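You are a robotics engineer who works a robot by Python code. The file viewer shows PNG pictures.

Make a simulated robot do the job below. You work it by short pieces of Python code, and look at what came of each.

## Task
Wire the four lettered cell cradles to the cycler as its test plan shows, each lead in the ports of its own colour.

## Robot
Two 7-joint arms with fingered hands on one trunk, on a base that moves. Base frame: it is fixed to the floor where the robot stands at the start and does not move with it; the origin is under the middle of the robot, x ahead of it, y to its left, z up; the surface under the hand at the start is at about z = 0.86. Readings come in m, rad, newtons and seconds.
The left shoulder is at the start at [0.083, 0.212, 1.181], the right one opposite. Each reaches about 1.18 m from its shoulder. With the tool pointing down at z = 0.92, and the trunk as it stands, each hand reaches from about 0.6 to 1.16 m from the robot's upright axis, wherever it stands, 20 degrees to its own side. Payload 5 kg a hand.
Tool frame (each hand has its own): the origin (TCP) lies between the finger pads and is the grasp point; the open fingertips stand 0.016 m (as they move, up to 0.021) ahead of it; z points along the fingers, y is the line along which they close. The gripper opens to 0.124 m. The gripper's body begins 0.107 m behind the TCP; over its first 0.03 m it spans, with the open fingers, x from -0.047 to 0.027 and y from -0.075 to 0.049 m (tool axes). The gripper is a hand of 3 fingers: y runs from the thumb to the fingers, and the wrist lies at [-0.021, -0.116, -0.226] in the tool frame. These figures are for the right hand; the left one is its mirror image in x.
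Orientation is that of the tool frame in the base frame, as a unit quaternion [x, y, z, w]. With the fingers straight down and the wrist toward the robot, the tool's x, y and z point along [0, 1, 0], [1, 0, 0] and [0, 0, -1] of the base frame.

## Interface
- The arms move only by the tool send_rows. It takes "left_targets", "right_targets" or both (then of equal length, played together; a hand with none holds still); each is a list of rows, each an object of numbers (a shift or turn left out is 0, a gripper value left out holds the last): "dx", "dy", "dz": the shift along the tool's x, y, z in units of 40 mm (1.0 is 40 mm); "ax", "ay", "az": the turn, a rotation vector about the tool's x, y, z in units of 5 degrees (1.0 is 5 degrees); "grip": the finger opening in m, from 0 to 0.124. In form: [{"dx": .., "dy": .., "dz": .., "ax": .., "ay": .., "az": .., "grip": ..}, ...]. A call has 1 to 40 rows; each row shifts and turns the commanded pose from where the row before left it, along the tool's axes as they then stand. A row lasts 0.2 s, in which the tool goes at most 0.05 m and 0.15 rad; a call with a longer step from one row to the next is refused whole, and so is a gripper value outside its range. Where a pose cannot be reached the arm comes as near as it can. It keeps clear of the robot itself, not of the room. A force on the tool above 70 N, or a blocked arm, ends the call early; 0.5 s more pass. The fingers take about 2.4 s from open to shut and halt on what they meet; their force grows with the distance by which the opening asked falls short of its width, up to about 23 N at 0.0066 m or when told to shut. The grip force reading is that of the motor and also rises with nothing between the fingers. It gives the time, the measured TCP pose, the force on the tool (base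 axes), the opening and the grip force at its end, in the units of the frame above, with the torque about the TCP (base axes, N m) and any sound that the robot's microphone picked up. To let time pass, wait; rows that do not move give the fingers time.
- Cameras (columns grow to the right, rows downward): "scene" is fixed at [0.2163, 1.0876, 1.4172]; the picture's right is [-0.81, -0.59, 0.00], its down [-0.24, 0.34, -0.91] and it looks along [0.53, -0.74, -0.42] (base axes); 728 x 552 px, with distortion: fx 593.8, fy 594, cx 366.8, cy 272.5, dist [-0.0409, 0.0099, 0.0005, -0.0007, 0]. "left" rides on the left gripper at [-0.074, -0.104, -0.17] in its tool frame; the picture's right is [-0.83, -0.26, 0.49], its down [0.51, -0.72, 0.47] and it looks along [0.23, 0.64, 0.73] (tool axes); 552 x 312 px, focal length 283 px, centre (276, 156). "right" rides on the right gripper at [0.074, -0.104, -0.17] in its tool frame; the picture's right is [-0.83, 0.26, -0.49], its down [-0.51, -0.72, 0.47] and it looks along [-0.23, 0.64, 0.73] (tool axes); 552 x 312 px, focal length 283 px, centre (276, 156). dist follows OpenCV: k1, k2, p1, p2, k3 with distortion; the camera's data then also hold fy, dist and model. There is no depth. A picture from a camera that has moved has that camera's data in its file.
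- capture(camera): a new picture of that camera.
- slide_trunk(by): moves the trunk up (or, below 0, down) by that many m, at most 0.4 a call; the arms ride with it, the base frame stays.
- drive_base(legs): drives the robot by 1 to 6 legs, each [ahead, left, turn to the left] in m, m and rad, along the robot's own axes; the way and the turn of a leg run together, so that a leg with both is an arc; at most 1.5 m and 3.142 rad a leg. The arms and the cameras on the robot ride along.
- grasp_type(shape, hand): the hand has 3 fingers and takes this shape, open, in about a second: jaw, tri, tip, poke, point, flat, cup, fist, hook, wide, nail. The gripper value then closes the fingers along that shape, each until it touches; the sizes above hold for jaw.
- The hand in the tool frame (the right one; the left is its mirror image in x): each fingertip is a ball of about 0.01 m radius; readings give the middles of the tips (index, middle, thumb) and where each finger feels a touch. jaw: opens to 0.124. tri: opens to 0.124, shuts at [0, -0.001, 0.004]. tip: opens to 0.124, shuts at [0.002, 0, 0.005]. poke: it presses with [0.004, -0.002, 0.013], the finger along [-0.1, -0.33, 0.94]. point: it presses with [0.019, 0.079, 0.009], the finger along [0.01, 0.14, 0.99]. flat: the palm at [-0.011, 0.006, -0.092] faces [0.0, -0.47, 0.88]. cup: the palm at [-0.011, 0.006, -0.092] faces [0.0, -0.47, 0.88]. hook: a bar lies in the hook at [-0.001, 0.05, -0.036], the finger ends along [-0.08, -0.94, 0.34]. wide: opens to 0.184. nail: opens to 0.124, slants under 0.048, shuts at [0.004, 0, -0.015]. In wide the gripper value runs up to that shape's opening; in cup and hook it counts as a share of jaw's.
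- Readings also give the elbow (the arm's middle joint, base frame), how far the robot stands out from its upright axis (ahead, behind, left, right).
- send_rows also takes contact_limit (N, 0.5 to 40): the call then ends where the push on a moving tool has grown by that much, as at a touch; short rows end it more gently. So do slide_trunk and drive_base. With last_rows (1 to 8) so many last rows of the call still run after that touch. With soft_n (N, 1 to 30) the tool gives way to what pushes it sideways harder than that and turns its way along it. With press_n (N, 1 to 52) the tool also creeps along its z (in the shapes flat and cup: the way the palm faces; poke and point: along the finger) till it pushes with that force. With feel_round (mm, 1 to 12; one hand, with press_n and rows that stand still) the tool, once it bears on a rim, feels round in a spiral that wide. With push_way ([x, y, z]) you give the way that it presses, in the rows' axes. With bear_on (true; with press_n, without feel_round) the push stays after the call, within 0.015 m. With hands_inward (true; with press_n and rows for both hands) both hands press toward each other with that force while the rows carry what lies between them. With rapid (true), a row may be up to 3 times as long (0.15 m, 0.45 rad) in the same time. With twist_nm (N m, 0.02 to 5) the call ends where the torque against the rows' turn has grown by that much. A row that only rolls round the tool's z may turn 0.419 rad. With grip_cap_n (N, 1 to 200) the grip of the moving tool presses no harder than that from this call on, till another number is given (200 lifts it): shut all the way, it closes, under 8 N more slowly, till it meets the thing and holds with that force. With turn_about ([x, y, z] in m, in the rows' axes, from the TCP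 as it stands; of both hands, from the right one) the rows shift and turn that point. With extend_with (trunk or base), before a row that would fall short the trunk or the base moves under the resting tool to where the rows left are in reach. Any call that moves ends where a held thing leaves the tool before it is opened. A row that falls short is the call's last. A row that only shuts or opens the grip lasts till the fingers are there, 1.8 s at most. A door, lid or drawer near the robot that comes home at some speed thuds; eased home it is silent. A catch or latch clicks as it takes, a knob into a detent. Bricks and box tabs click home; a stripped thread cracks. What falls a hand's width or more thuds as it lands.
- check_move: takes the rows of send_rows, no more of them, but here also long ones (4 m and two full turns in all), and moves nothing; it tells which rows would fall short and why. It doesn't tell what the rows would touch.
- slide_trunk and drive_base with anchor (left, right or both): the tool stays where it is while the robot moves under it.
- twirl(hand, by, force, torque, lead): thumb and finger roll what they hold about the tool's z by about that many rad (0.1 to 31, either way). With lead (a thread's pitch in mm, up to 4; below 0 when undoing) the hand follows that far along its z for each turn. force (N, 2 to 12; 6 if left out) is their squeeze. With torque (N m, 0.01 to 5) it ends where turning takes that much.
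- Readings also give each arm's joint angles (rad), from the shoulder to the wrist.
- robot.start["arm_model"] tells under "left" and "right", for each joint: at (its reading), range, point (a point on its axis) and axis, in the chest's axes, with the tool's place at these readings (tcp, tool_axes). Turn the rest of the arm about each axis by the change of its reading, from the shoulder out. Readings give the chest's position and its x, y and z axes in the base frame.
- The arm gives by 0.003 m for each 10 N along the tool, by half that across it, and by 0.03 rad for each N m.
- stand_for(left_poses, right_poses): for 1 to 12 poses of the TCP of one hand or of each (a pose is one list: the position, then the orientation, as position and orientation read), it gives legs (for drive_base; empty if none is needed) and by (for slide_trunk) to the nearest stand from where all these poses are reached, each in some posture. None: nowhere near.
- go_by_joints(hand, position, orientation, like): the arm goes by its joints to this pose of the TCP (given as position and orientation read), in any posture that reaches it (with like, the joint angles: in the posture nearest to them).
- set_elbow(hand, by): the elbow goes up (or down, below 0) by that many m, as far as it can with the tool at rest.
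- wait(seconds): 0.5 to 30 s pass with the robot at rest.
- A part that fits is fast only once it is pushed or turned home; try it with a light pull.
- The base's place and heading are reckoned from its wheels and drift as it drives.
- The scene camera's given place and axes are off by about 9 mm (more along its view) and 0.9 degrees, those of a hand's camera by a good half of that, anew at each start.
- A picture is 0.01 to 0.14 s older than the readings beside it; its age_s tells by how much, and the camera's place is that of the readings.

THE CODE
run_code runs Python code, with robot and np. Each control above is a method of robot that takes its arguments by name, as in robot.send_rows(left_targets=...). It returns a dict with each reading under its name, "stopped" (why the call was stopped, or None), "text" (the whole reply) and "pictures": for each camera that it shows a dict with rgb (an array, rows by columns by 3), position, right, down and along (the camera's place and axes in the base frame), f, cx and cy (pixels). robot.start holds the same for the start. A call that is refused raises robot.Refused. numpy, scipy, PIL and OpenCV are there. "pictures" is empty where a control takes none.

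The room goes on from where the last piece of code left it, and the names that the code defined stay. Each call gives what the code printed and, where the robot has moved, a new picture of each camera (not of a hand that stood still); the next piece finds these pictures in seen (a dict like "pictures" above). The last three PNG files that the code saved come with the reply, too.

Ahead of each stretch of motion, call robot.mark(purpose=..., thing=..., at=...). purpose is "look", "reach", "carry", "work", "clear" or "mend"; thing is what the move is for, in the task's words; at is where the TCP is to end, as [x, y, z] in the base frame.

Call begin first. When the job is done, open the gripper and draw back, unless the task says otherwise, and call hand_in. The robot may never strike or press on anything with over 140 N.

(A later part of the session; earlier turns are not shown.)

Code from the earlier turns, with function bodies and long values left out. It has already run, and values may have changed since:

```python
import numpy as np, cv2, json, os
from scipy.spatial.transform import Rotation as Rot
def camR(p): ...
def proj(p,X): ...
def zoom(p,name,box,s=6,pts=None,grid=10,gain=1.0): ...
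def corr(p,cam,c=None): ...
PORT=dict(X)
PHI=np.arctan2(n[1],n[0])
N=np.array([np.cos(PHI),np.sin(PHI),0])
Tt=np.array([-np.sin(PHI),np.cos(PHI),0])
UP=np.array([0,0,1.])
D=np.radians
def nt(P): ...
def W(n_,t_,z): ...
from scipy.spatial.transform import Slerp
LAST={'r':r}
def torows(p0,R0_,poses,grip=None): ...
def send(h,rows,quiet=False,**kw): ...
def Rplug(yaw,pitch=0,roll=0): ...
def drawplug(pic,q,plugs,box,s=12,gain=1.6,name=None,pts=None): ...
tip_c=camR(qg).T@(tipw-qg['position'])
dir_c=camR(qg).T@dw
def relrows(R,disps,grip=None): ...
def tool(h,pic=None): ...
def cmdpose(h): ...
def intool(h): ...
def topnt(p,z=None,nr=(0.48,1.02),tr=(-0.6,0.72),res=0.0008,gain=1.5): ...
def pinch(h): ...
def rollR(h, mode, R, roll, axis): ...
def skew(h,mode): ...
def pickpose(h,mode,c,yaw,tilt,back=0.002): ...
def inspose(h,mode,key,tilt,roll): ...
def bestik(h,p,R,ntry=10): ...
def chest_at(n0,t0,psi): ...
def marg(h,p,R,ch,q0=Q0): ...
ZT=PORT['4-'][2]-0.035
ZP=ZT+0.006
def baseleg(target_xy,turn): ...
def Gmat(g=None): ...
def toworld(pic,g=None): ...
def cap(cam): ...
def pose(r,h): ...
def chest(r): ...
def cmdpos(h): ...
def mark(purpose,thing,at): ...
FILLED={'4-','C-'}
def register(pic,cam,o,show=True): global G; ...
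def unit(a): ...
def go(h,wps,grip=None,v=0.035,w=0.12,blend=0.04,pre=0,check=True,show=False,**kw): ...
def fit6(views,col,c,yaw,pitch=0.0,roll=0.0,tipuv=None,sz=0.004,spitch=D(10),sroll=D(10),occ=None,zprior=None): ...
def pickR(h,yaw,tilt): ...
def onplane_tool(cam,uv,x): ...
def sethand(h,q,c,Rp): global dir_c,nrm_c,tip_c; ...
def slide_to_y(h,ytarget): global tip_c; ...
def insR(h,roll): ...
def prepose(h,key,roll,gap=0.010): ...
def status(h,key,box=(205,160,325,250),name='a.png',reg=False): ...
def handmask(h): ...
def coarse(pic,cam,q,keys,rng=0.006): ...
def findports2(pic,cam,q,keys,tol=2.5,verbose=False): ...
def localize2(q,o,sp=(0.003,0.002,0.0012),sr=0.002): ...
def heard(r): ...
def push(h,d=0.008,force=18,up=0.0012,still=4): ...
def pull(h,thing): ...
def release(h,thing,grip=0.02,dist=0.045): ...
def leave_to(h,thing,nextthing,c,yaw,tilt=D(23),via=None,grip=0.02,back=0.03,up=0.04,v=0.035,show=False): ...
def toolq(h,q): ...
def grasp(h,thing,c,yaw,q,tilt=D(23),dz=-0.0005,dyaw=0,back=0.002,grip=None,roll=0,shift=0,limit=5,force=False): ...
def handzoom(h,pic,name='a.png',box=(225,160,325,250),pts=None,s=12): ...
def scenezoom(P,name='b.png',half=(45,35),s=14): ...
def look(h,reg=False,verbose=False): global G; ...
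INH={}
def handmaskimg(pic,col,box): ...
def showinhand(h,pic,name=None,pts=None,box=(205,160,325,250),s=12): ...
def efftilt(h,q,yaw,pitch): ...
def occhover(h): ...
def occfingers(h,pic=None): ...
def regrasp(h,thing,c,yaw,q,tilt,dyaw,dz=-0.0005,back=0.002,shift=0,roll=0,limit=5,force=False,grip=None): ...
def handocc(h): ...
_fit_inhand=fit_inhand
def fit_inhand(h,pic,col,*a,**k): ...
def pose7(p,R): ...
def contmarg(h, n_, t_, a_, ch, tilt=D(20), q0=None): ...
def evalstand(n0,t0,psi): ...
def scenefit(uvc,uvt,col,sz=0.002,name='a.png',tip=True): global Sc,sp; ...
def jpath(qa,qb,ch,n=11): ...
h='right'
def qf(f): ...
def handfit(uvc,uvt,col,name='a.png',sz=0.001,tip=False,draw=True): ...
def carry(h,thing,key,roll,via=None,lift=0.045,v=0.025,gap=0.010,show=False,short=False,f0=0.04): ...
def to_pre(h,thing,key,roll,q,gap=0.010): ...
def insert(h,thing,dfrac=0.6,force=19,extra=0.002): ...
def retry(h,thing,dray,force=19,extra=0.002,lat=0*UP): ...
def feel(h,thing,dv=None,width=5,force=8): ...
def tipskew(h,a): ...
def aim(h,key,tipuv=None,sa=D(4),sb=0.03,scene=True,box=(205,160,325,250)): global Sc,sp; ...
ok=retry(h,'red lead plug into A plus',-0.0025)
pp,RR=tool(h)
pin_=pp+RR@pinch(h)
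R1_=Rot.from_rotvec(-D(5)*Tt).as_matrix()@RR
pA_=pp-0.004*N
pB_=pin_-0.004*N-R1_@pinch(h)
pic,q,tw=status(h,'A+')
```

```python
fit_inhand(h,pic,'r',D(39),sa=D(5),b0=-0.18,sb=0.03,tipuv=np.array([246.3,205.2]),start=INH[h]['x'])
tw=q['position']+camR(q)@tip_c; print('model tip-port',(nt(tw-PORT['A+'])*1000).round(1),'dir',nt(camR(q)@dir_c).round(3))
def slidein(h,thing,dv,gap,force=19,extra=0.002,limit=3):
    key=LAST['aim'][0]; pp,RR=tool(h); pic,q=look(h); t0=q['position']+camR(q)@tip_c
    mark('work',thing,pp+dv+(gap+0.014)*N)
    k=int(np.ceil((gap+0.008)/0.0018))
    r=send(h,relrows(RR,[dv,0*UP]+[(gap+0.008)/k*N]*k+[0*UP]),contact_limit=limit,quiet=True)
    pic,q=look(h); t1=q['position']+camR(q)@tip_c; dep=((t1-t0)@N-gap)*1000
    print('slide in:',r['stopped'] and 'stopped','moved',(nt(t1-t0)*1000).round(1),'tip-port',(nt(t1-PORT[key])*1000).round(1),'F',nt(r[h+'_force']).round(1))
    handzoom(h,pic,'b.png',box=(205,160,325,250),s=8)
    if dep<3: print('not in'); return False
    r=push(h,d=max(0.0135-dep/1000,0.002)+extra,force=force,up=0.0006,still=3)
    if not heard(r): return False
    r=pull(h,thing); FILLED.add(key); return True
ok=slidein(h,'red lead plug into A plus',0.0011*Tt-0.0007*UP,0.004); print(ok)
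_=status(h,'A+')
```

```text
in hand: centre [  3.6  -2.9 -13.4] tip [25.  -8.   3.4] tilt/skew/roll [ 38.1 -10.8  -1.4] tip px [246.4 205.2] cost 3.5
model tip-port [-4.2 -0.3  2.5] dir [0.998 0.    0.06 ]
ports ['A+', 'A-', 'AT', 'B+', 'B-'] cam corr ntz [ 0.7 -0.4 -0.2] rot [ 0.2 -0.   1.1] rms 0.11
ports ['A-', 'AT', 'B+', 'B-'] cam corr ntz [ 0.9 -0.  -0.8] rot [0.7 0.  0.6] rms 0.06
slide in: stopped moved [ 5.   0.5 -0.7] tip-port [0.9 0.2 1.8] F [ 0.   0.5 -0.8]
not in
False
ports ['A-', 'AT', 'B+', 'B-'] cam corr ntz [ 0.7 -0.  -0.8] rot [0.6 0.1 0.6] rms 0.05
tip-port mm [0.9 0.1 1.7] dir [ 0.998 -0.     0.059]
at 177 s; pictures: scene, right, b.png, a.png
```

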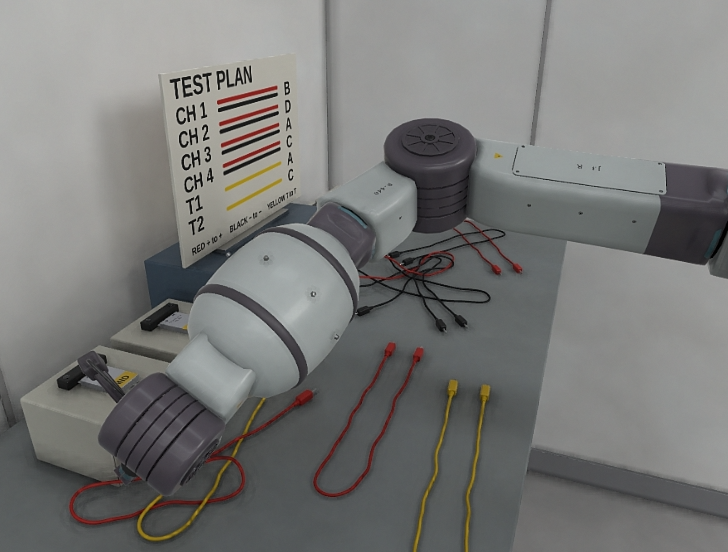

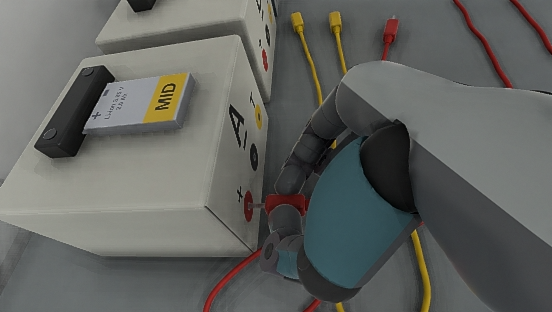

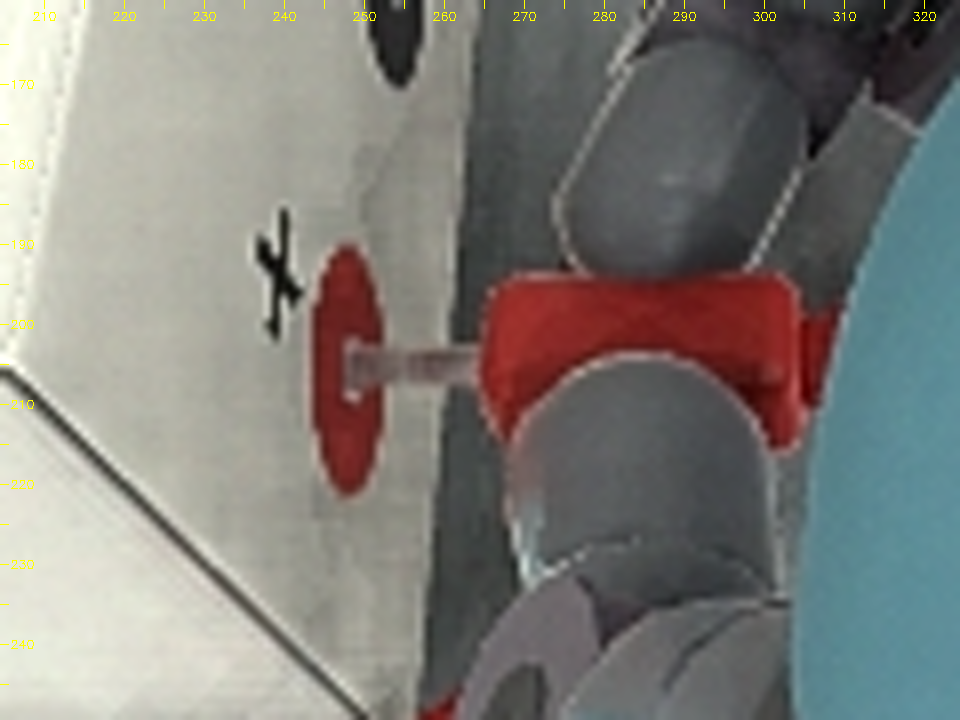

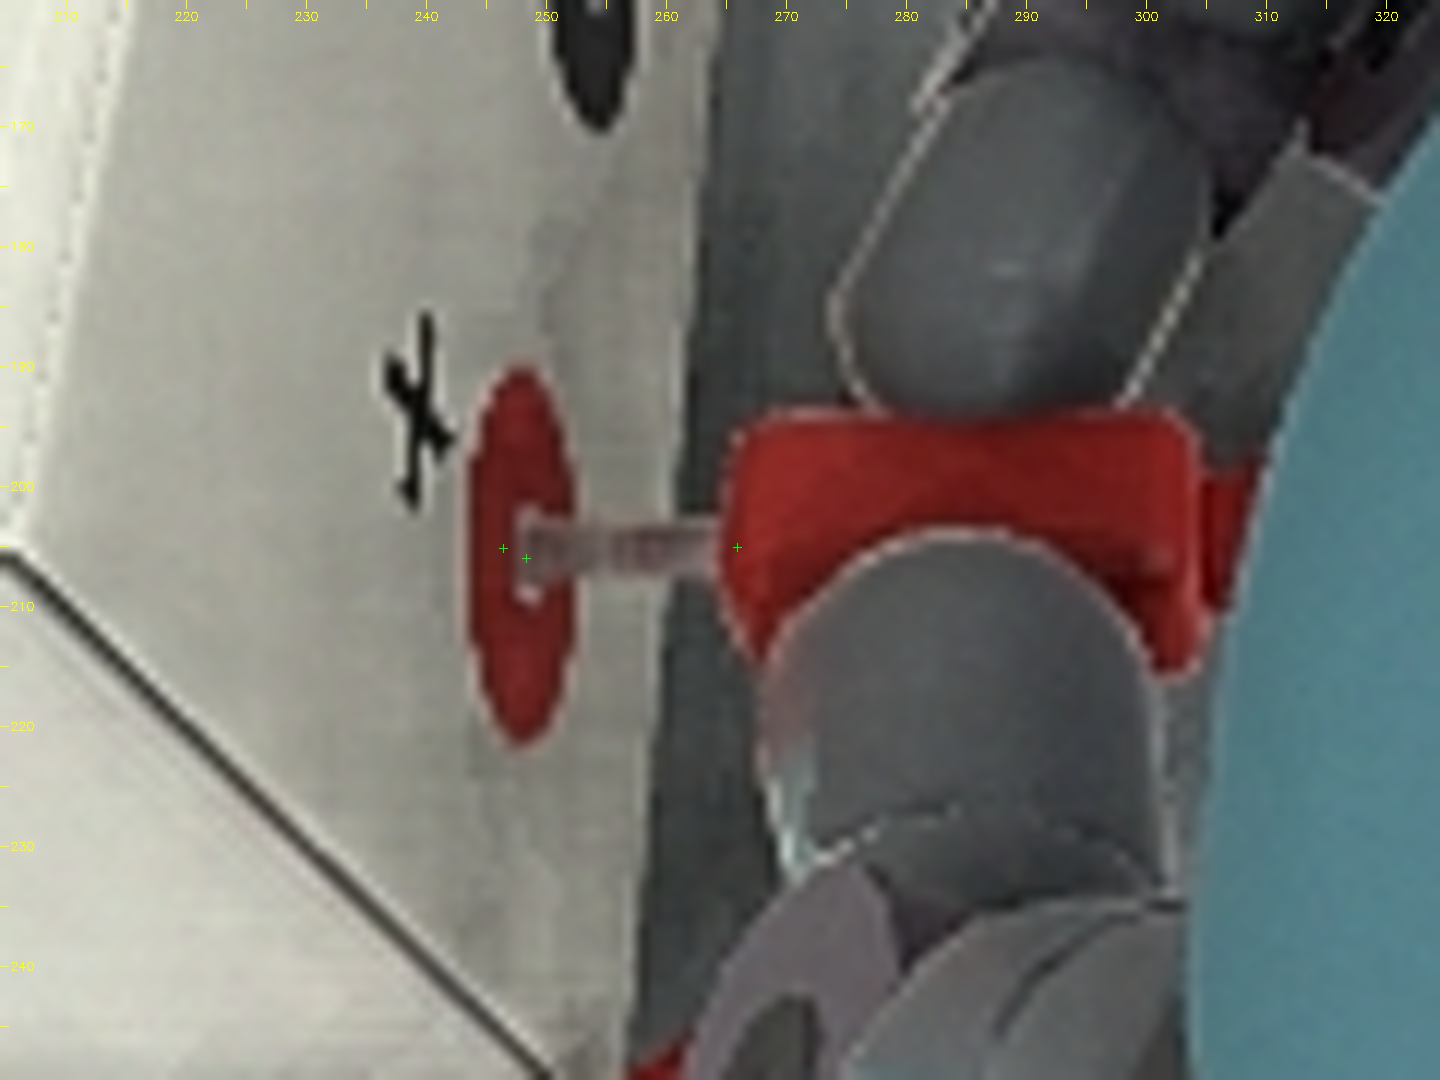

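```python
ok=slidein(h,'red lead plug into A plus',0.0002*Tt,-0.001,limit=5); print(ok)
_=status(h,'A+')
```

```text
ports ['A-', 'AT', 'B+', 'B-'] cam corr ntz [ 0.5 -0.  -0.7] rot [0.6 0.1 0.5] rms 0.05
ports ['A-', 'AT', 'B+', 'B-'] cam corr ntz [-0.3  0.9  0. ] rot [-0.1  0.   0.1] rms 0.05
slide in: None moved [6.4 0.8 0.8] tip-port [7.3 0.9 2.6] F [-1.4  1.   1.6]
push: F [-14.7  -1.9   0.8] last [-15.9  -1.9  -0.4] moved mm [6.9 1.2 0.8] w 0.0061 gf 23.8 None ['heard: snap'] touch [[0.0017, 0.0059, -0.0096], None, [0.0005, -0.0075, -0.0108]]
pull: F [7.2 0.7 1.5] last [ 2.7 -1.9  1.2] moved mm [-2.7 -0.3 -0.9] w 0.0045 None []
True
ports ['A-', 'AT', 'B+', 'B-'] cam corr ntz [ 0.2 -0.4  0.2] rot [-0.3 -0.   0.4] rms 0.06
tip-port mm [12.   0.8  2.6] dir [0.998 0.001 0.057]
at 182 s; pictures: scene, right, b.png, a.png
```

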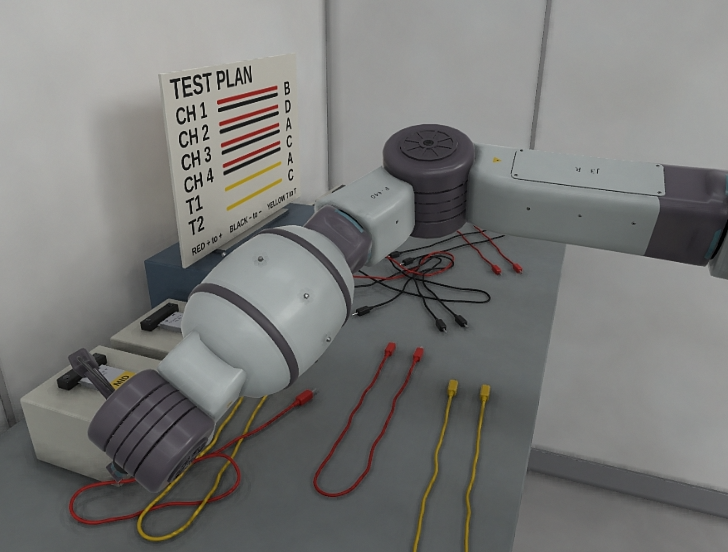

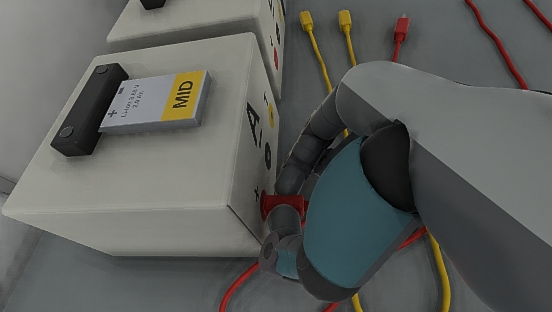

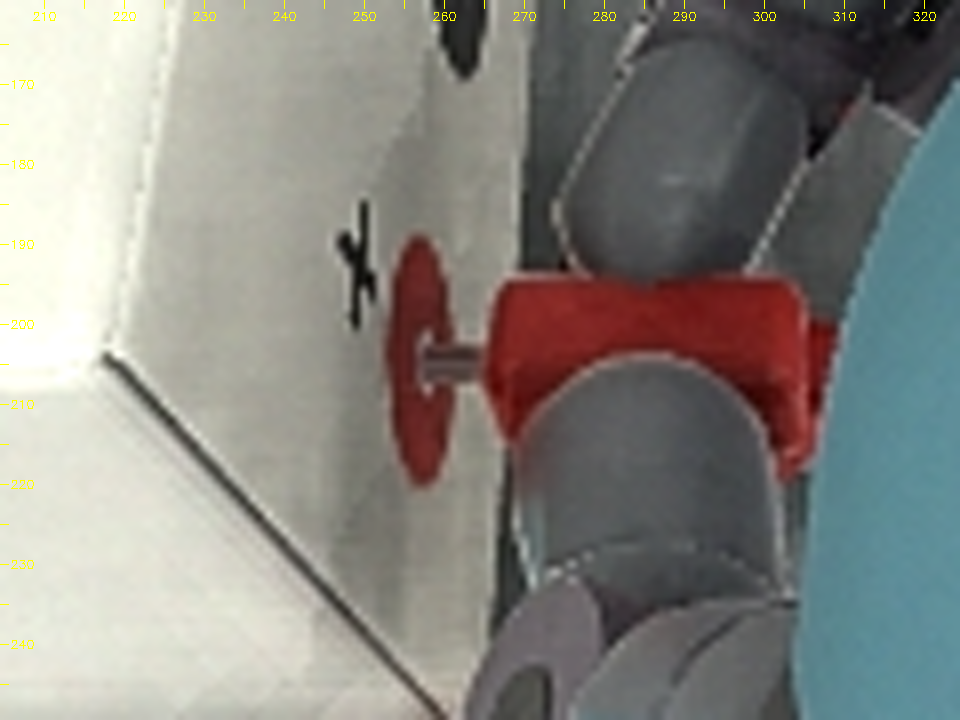

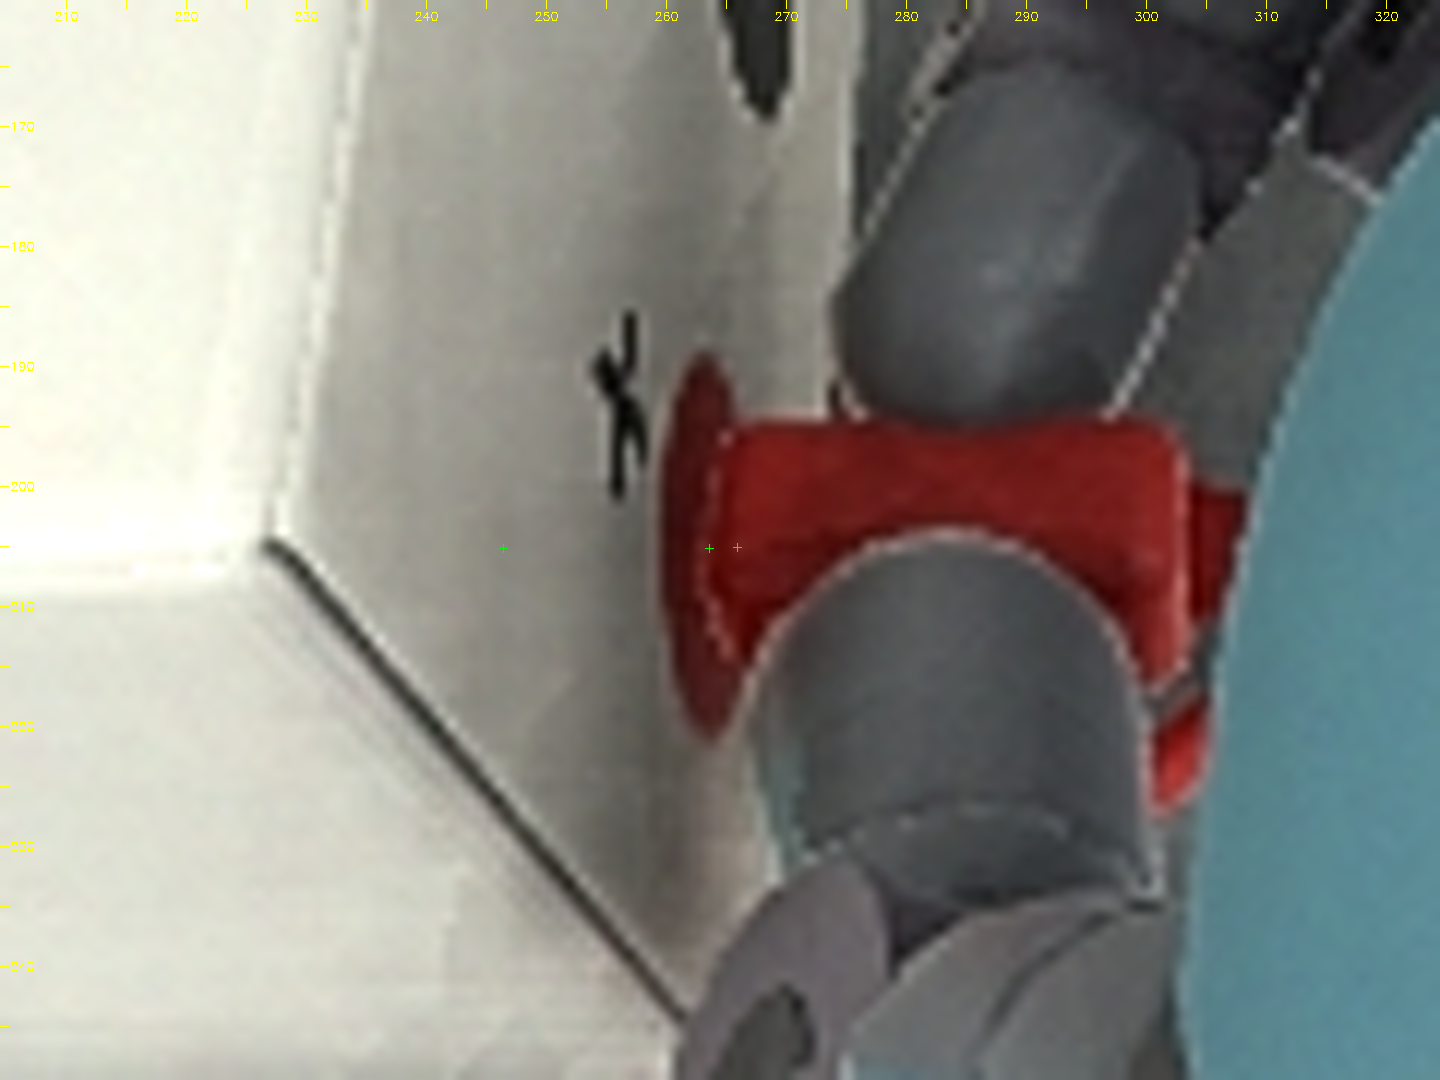

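```python
import functools
_fi0=_fit_inhand
def fit_inhand(h,pic,col,*a,**k):
    INH['black']=(col=='k'); k.setdefault('y0',-0.0021); return _fi0(h,pic,col,*a,**k)
sp=cap('scene'); Sc=corr(sp,'scene')
c,yaw,pitch,roll=scenefit((362.5,310.5),(352.4,314.0),'k',name='b.png')
TILT=D(22)
Rv=pickR(h,PHI+D(30),D(28))
r=leave_to(h,'red lead plug in A plus','other plug of the CH 3 black lead',c,yaw,TILT,via=[(W(0.85,0.33,0.955),Rv)],v=0.04)
pic,q=look(h); sp=cap('scene'); Sc=corr(sp,'scene')
u,v=proj(q,c)[0]
_=drawplug(pic,q,[(c,Rplug(yaw,pitch,roll))],(u-50,v-40,u+50,v+40),12,name='a.png')
```

```text
plug ntz [0.8595 0.0405 0.8687] h mm 7.4 yaw/pitch/roll [63.4  2.4  1.7] tip h 8.6 cost 4.1
t 186.2 stop: None | ntz [0.8498 0.0106 0.8975] F ntz [ 0.4 -0.1 -0.4] M [0.02, -0.01, 0.01] w 0.0205 gf 0.0
   q [2.414, 1.319, -2.103, 1.993, -2.236, 0.817, -1.532] elbow [ 0.31 -0.22  1.21] tips [[0.0051, 0.02, -0.0142], [-0.0113, -0.0039, -0.0576], [0.0025, -0.021, -0.0157]]
   > right joints allow a turn about the tool's z of: [5.236, -0.524]
ports ['T2', '1-', '2+', '2-', '3+', 'D+', 'D-', 'DT'] cam corr ntz [ 1.2 -0.1  0.1] rot [ 2.4 -0.3  0.3] rms 0.06
at 186 s; pictures: scene, right, b.png, a.png
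```

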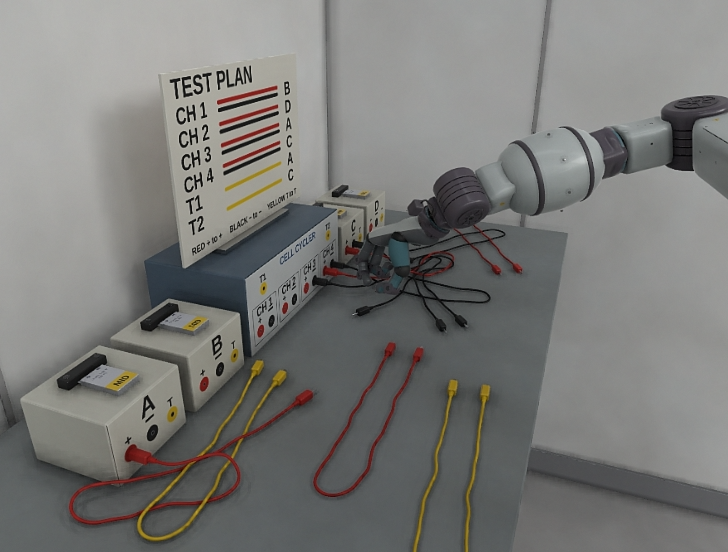

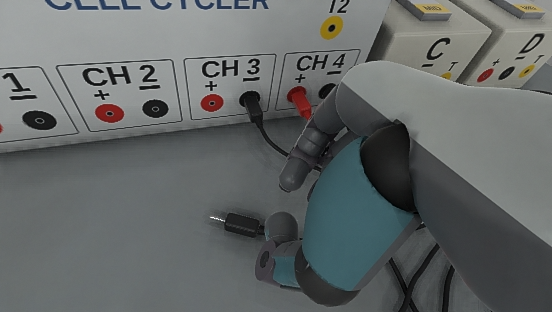

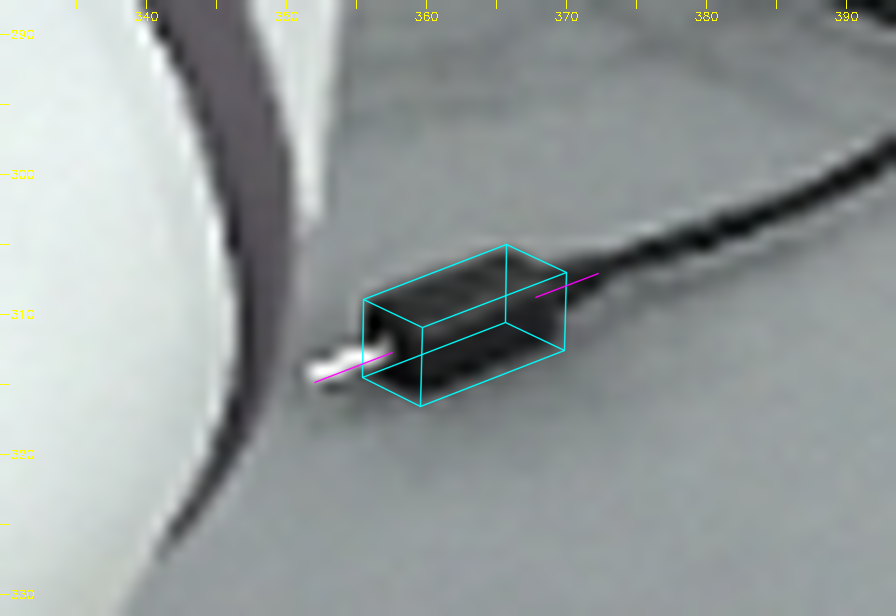

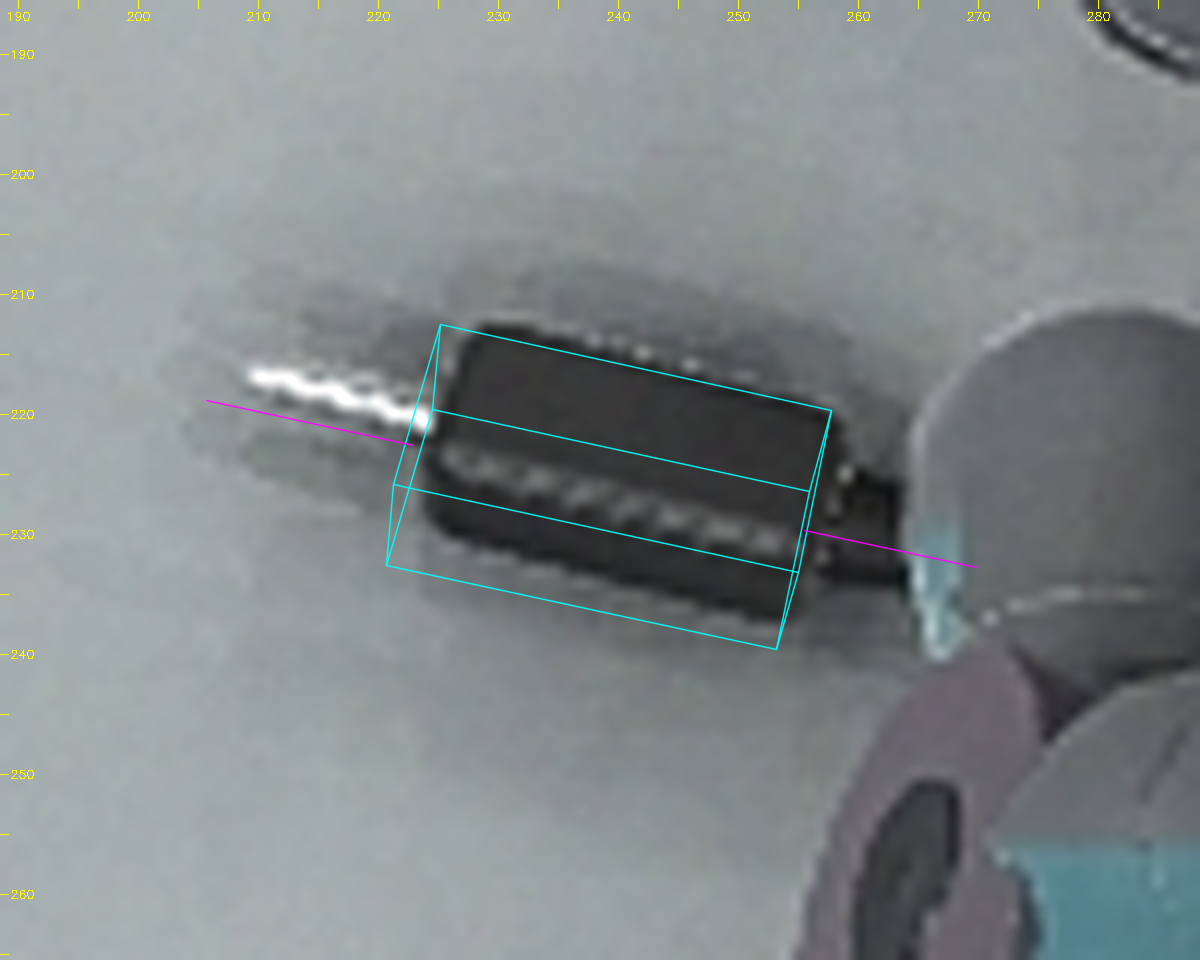

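```python
c,yaw,pitch,roll=fit6([(pic,q),(sp,Sc)],'k',c,yaw,0.0,sz=0.002,spitch=D(4),sroll=D(5),zprior=ZP,occ=occfingers(h))
ok=grasp(h,'other plug of the CH 3 black lead',c,yaw,q,TILT,back=0.003)
pic,q=look(h); a0=efftilt(h,q,yaw,pitch); print('tilt from pick',np.degrees(a0),'finger skew',np.degrees(tipskew(h,a0)))
def bothviews(h,pic,q,key=None):
    global sp,Sc
    showinhand(h,pic,'a.png'); pp,RR=toolq(h,q); sp=cap('scene'); Sc=corr(sp,'scene'); I=INH[h]; cc=pp+RR@I['x'][:3]; u,v=proj(Sc,cc)[0]
    drawplug(sp,Sc,[(cc,RR@I['R'])],(u-30,v-22,u+30,v+22),16,gain=1.8,name='b.png')
    print('plug world: centre h',round((cc[2]-ZT)*1000,1),'dir',nt((RR@I['R'])[:,0]).round(3))
if ok:
    fit_inhand(h,pic,'k',a0,sa=D(1.5),b0=tipskew(h,a0)+D(1),sb=0.05); bothviews(h,pic,q)
```

```text
plug ntz [0.8606 0.0383 0.8676] h mm 6.3 yaw/pitch/roll [58.2 -1.1  3.3] tip h 5.8 cost 30.6
descent: stopped err mm [-1.3  0.7  0.5] F [0.7 0.9 1.5] touch [None, None, [-0.0036, -0.0138, -0.0065]] elbow [ 0.35 -0.21  1.21]
closed: w 0.0082 gf 6.8 F [-0.1  0.   0.6] touch [[0.0049, 0.0056, -0.0148], None, [0.0048, -0.0076, -0.0165]] tips [[0.0056, 0.0131, -0.0137], [-0.0119, -0.0039, -0.066], [0.0031, -0.0161, -0.017]]
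ports ['2+', '2-', '3+', 'D+', 'D-', 'DT'] cam corr ntz [ 0.3  0.  -0.2] rot [ 1.4  0.  -0.2] rms 0.03
tilt from pick 22.617094101023056 finger skew -6.983593857197119
in hand: centre [ 7.6 -2.1 -8.6] tip [32.7 -6.8  2.2] tilt/skew/roll [23.3 -9.8  4.1] tip px [238.3 198.3] cost 13.9
plug world: centre h 4.2 dir [ 0.484  0.875 -0.028]
at 191 s; pictures: scene, right, a.png, b.png
```

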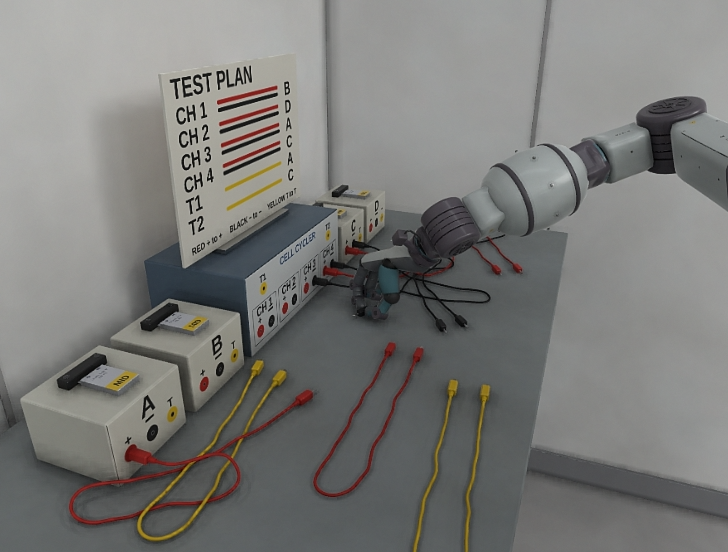

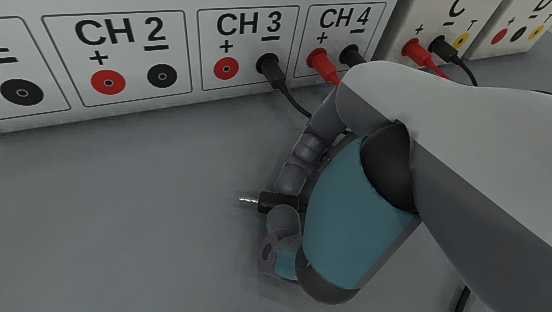

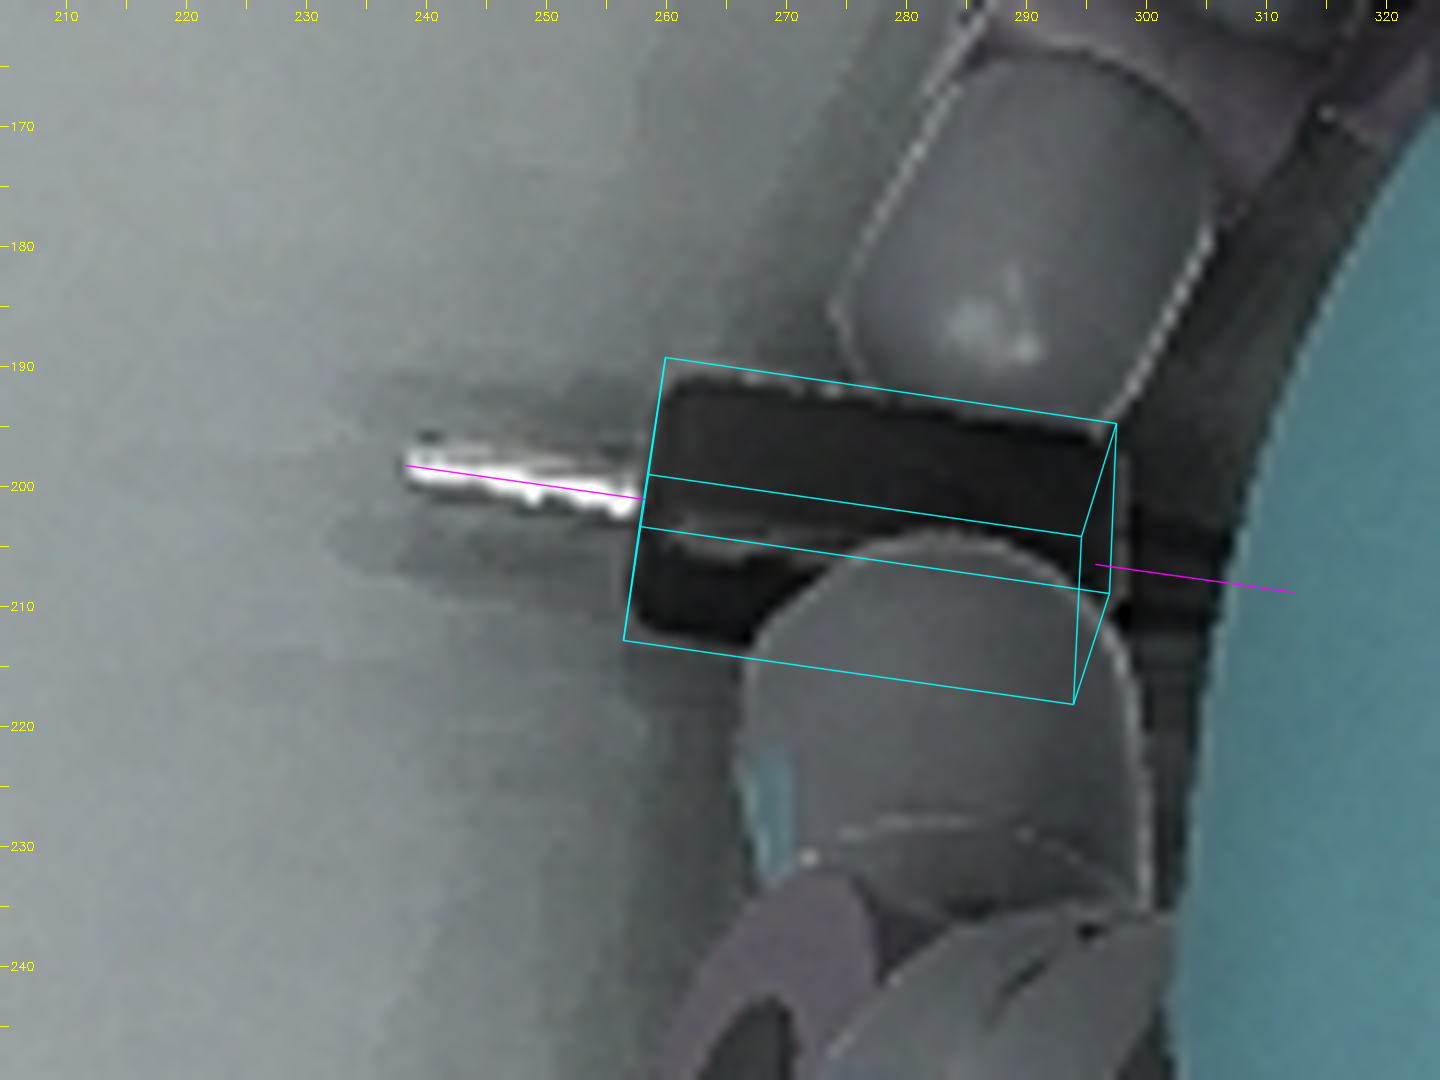

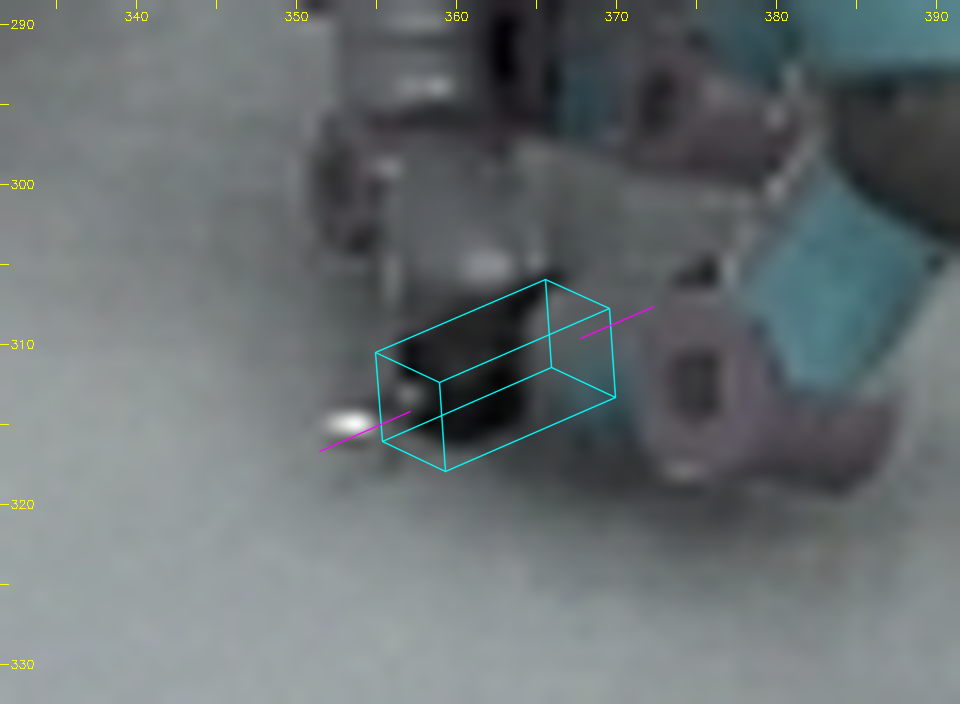

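```python
r=send(h,[{'grip':0.0},{}],grip_cap_n=200)
pic,q=look(h)
for y0 in (-0.0021,-0.0033):
    fit_inhand(h,pic,'k',a0,sa=D(1.5),b0=tipskew(h,a0)+D(1),sb=0.05,y0=y0); bothviews(h,pic,q)
```

```text
t 191.2 stop: None | ntz [0.8574 0.0343 0.8551] F ntz [ 0.4 -0.3  0.7] M [-0.02, 0.0, -0.02] w 0.0067 gf 10.3
   q [2.342, 1.239, -2.122, 2.002, -2.398, 0.874, -1.278] elbow [ 0.35 -0.21  1.21] tips [[0.0061, 0.0113, -0.0143], [-0.012, -0.004, -0.0711], [0.0031, -0.0161, -0.017]]
   > left_mean force: [-0.33, -0.25, 0.22]
   > right_mean force: [-0.29, -0.14, 0.54]
   > right_touch: [[0.0042, 0.0049, -0.0126], -, [0.0056, -0.0082, -0.014]]
   > right joints allow a turn about the tool's z of: [5.236, -0.873]
ports ['2+', '2-', '3+', 'D+', 'D-', 'DT'] cam corr ntz [ 0.3  0.  -0.2] rot [ 1.4  0.  -0.1] rms 0.03
in hand: centre [ 7.7 -2.1 -8.6] tip [32.9 -6.4  2.1] tilt/skew/roll [22.9 -8.9  4.5] tip px [238.3 197.6] cost 12.5
plug world: centre h 4.7 dir [ 0.496  0.868 -0.021]
in hand: centre [  8.3  -3.3 -10.5] tip [33.5 -7.5  0.2] tilt/skew/roll [22.9 -8.8  3. ] tip px [238.1 197.5] cost 12.2
plug world: centre h 6.6 dir [ 0.499  0.866 -0.021]
at 191 s; pictures: scene, a.png, b.png
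```

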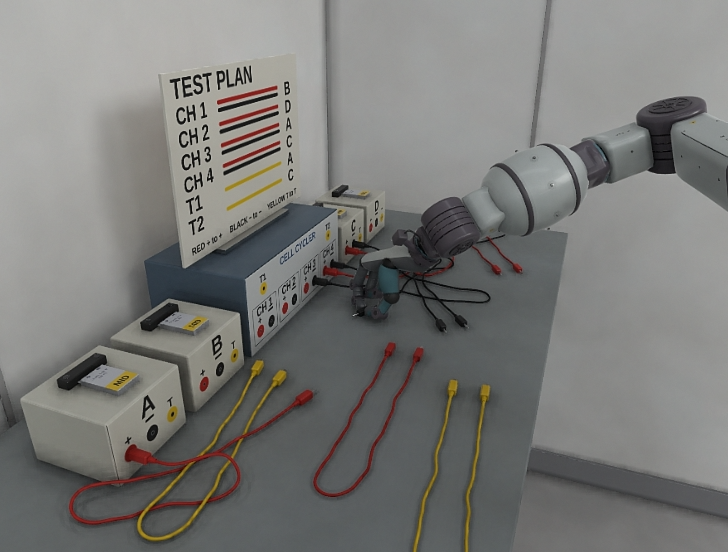

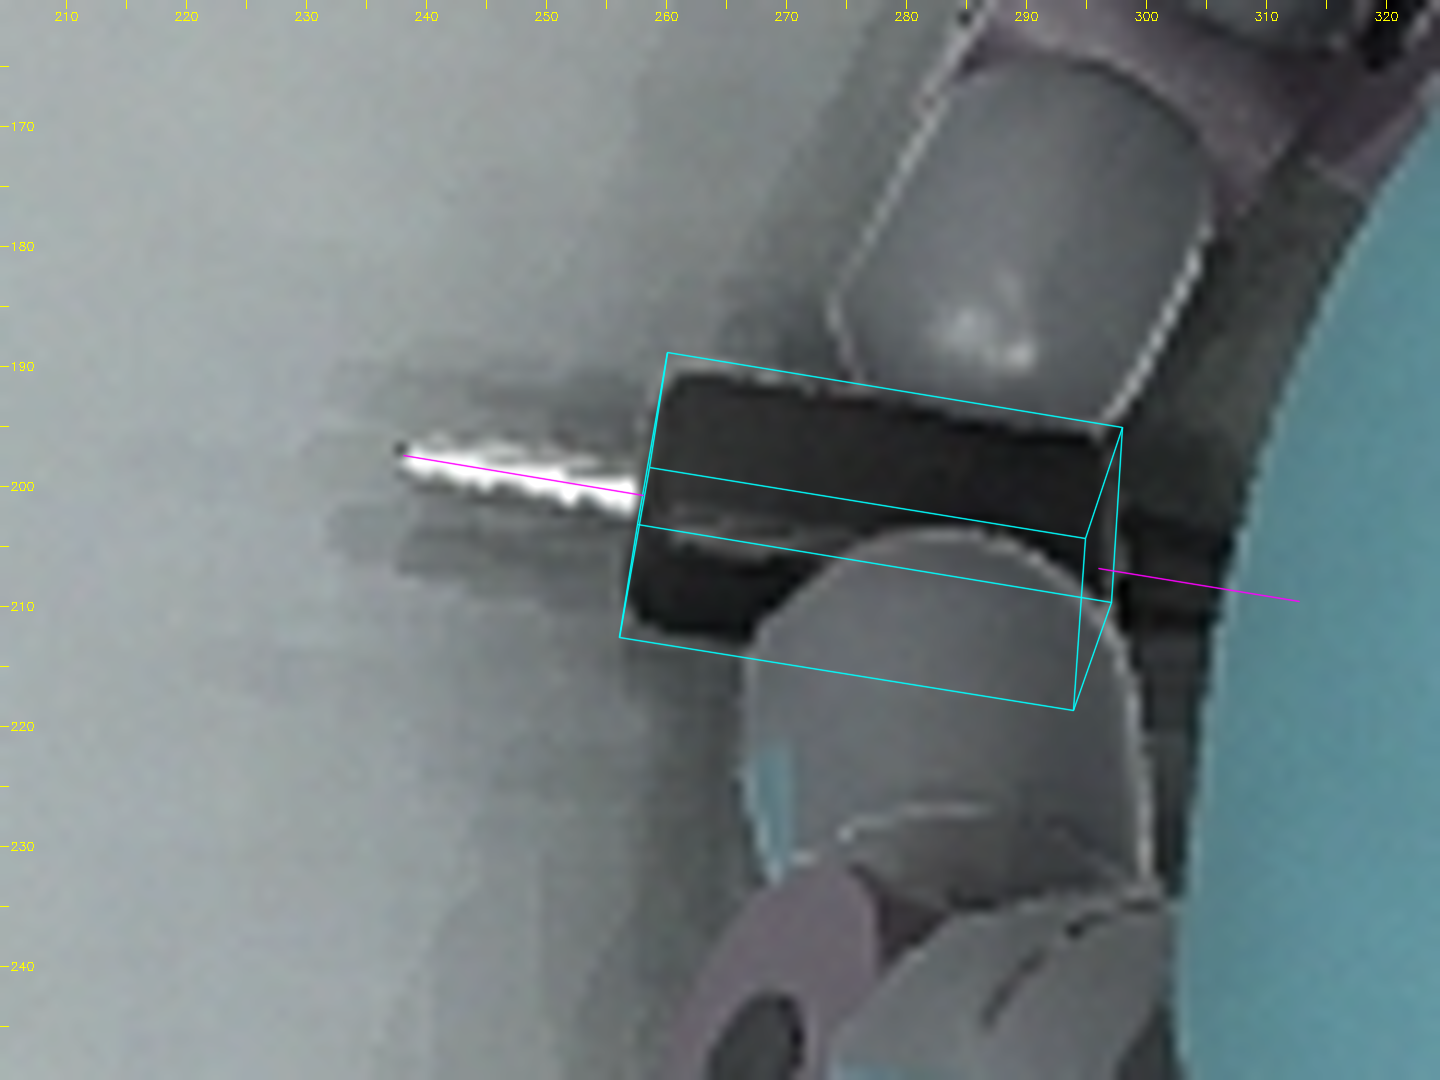

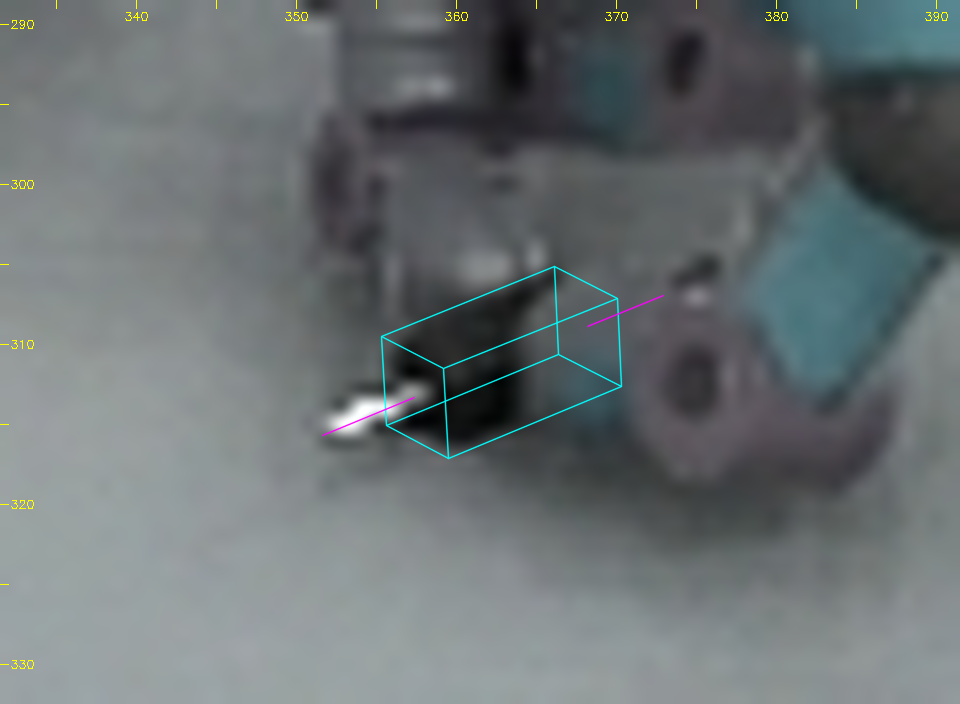

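```python
def midy(h):
    F=np.array(LAST['r'][h+'_fingertips']); return (F[0,1]+F[2,1])/2
def fit_inhand(h,pic,col,*a,**k):
    INH['black']=(col=='k'); k.setdefault('y0',midy(h)-0.0006); return _fi0(h,pic,col,*a,**k)
a0=D(22); fit_inhand(h,pic,'k',a0,sa=D(1),b0=tipskew(h,a0),sb=0.05)
p0,R0_=cmdpose(h); preA,RiA=prepose(h,'A-',D(16))
mark('carry','black lead plug to A minus',preA+0.024*N)
r=go(h,[(p0+0.035*UP+0.01*Tt,R0_),(W(0.83,0.14,0.93),R0_),(W(0.755,0.30,0.94),pickR(h,PHI+D(55),D(22)))],v=0.025,blend=0.03)
sp=cap('scene'); _=zoom(sp,'b.png',(280,200,560,400),6,gain=1.5)
```

```text
in hand: centre [  8.2  -3.  -10. ] tip [33.5 -7.6  0.3] tilt/skew/roll [22.1 -9.5  3. ] tip px [238.1 197.6] cost 12.1
t 194.7 stop: None | ntz [0.7545 0.3018 0.9411] F ntz [ 0.1 -1.2  0.1] M [0.02, 0.02, 0.02] w 0.0065 gf 10.0
   q [2.374, 0.866, -1.976, 2.416, -2.344, 1.47, -0.707] elbow [ 0.5  -0.12  1.26] tips [[0.0061, 0.0113, -0.0143], [-0.012, -0.004, -0.0711], [0.0031, -0.0161, -0.017]]
   > right_touch: [[0.0036, 0.0049, -0.0136], -, [0.0065, -0.0083, -0.0144]]
   > right joints allow a turn about the tool's z of: [4.363, -1.571]
at 195 s; pictures: scene, right, b.png
```

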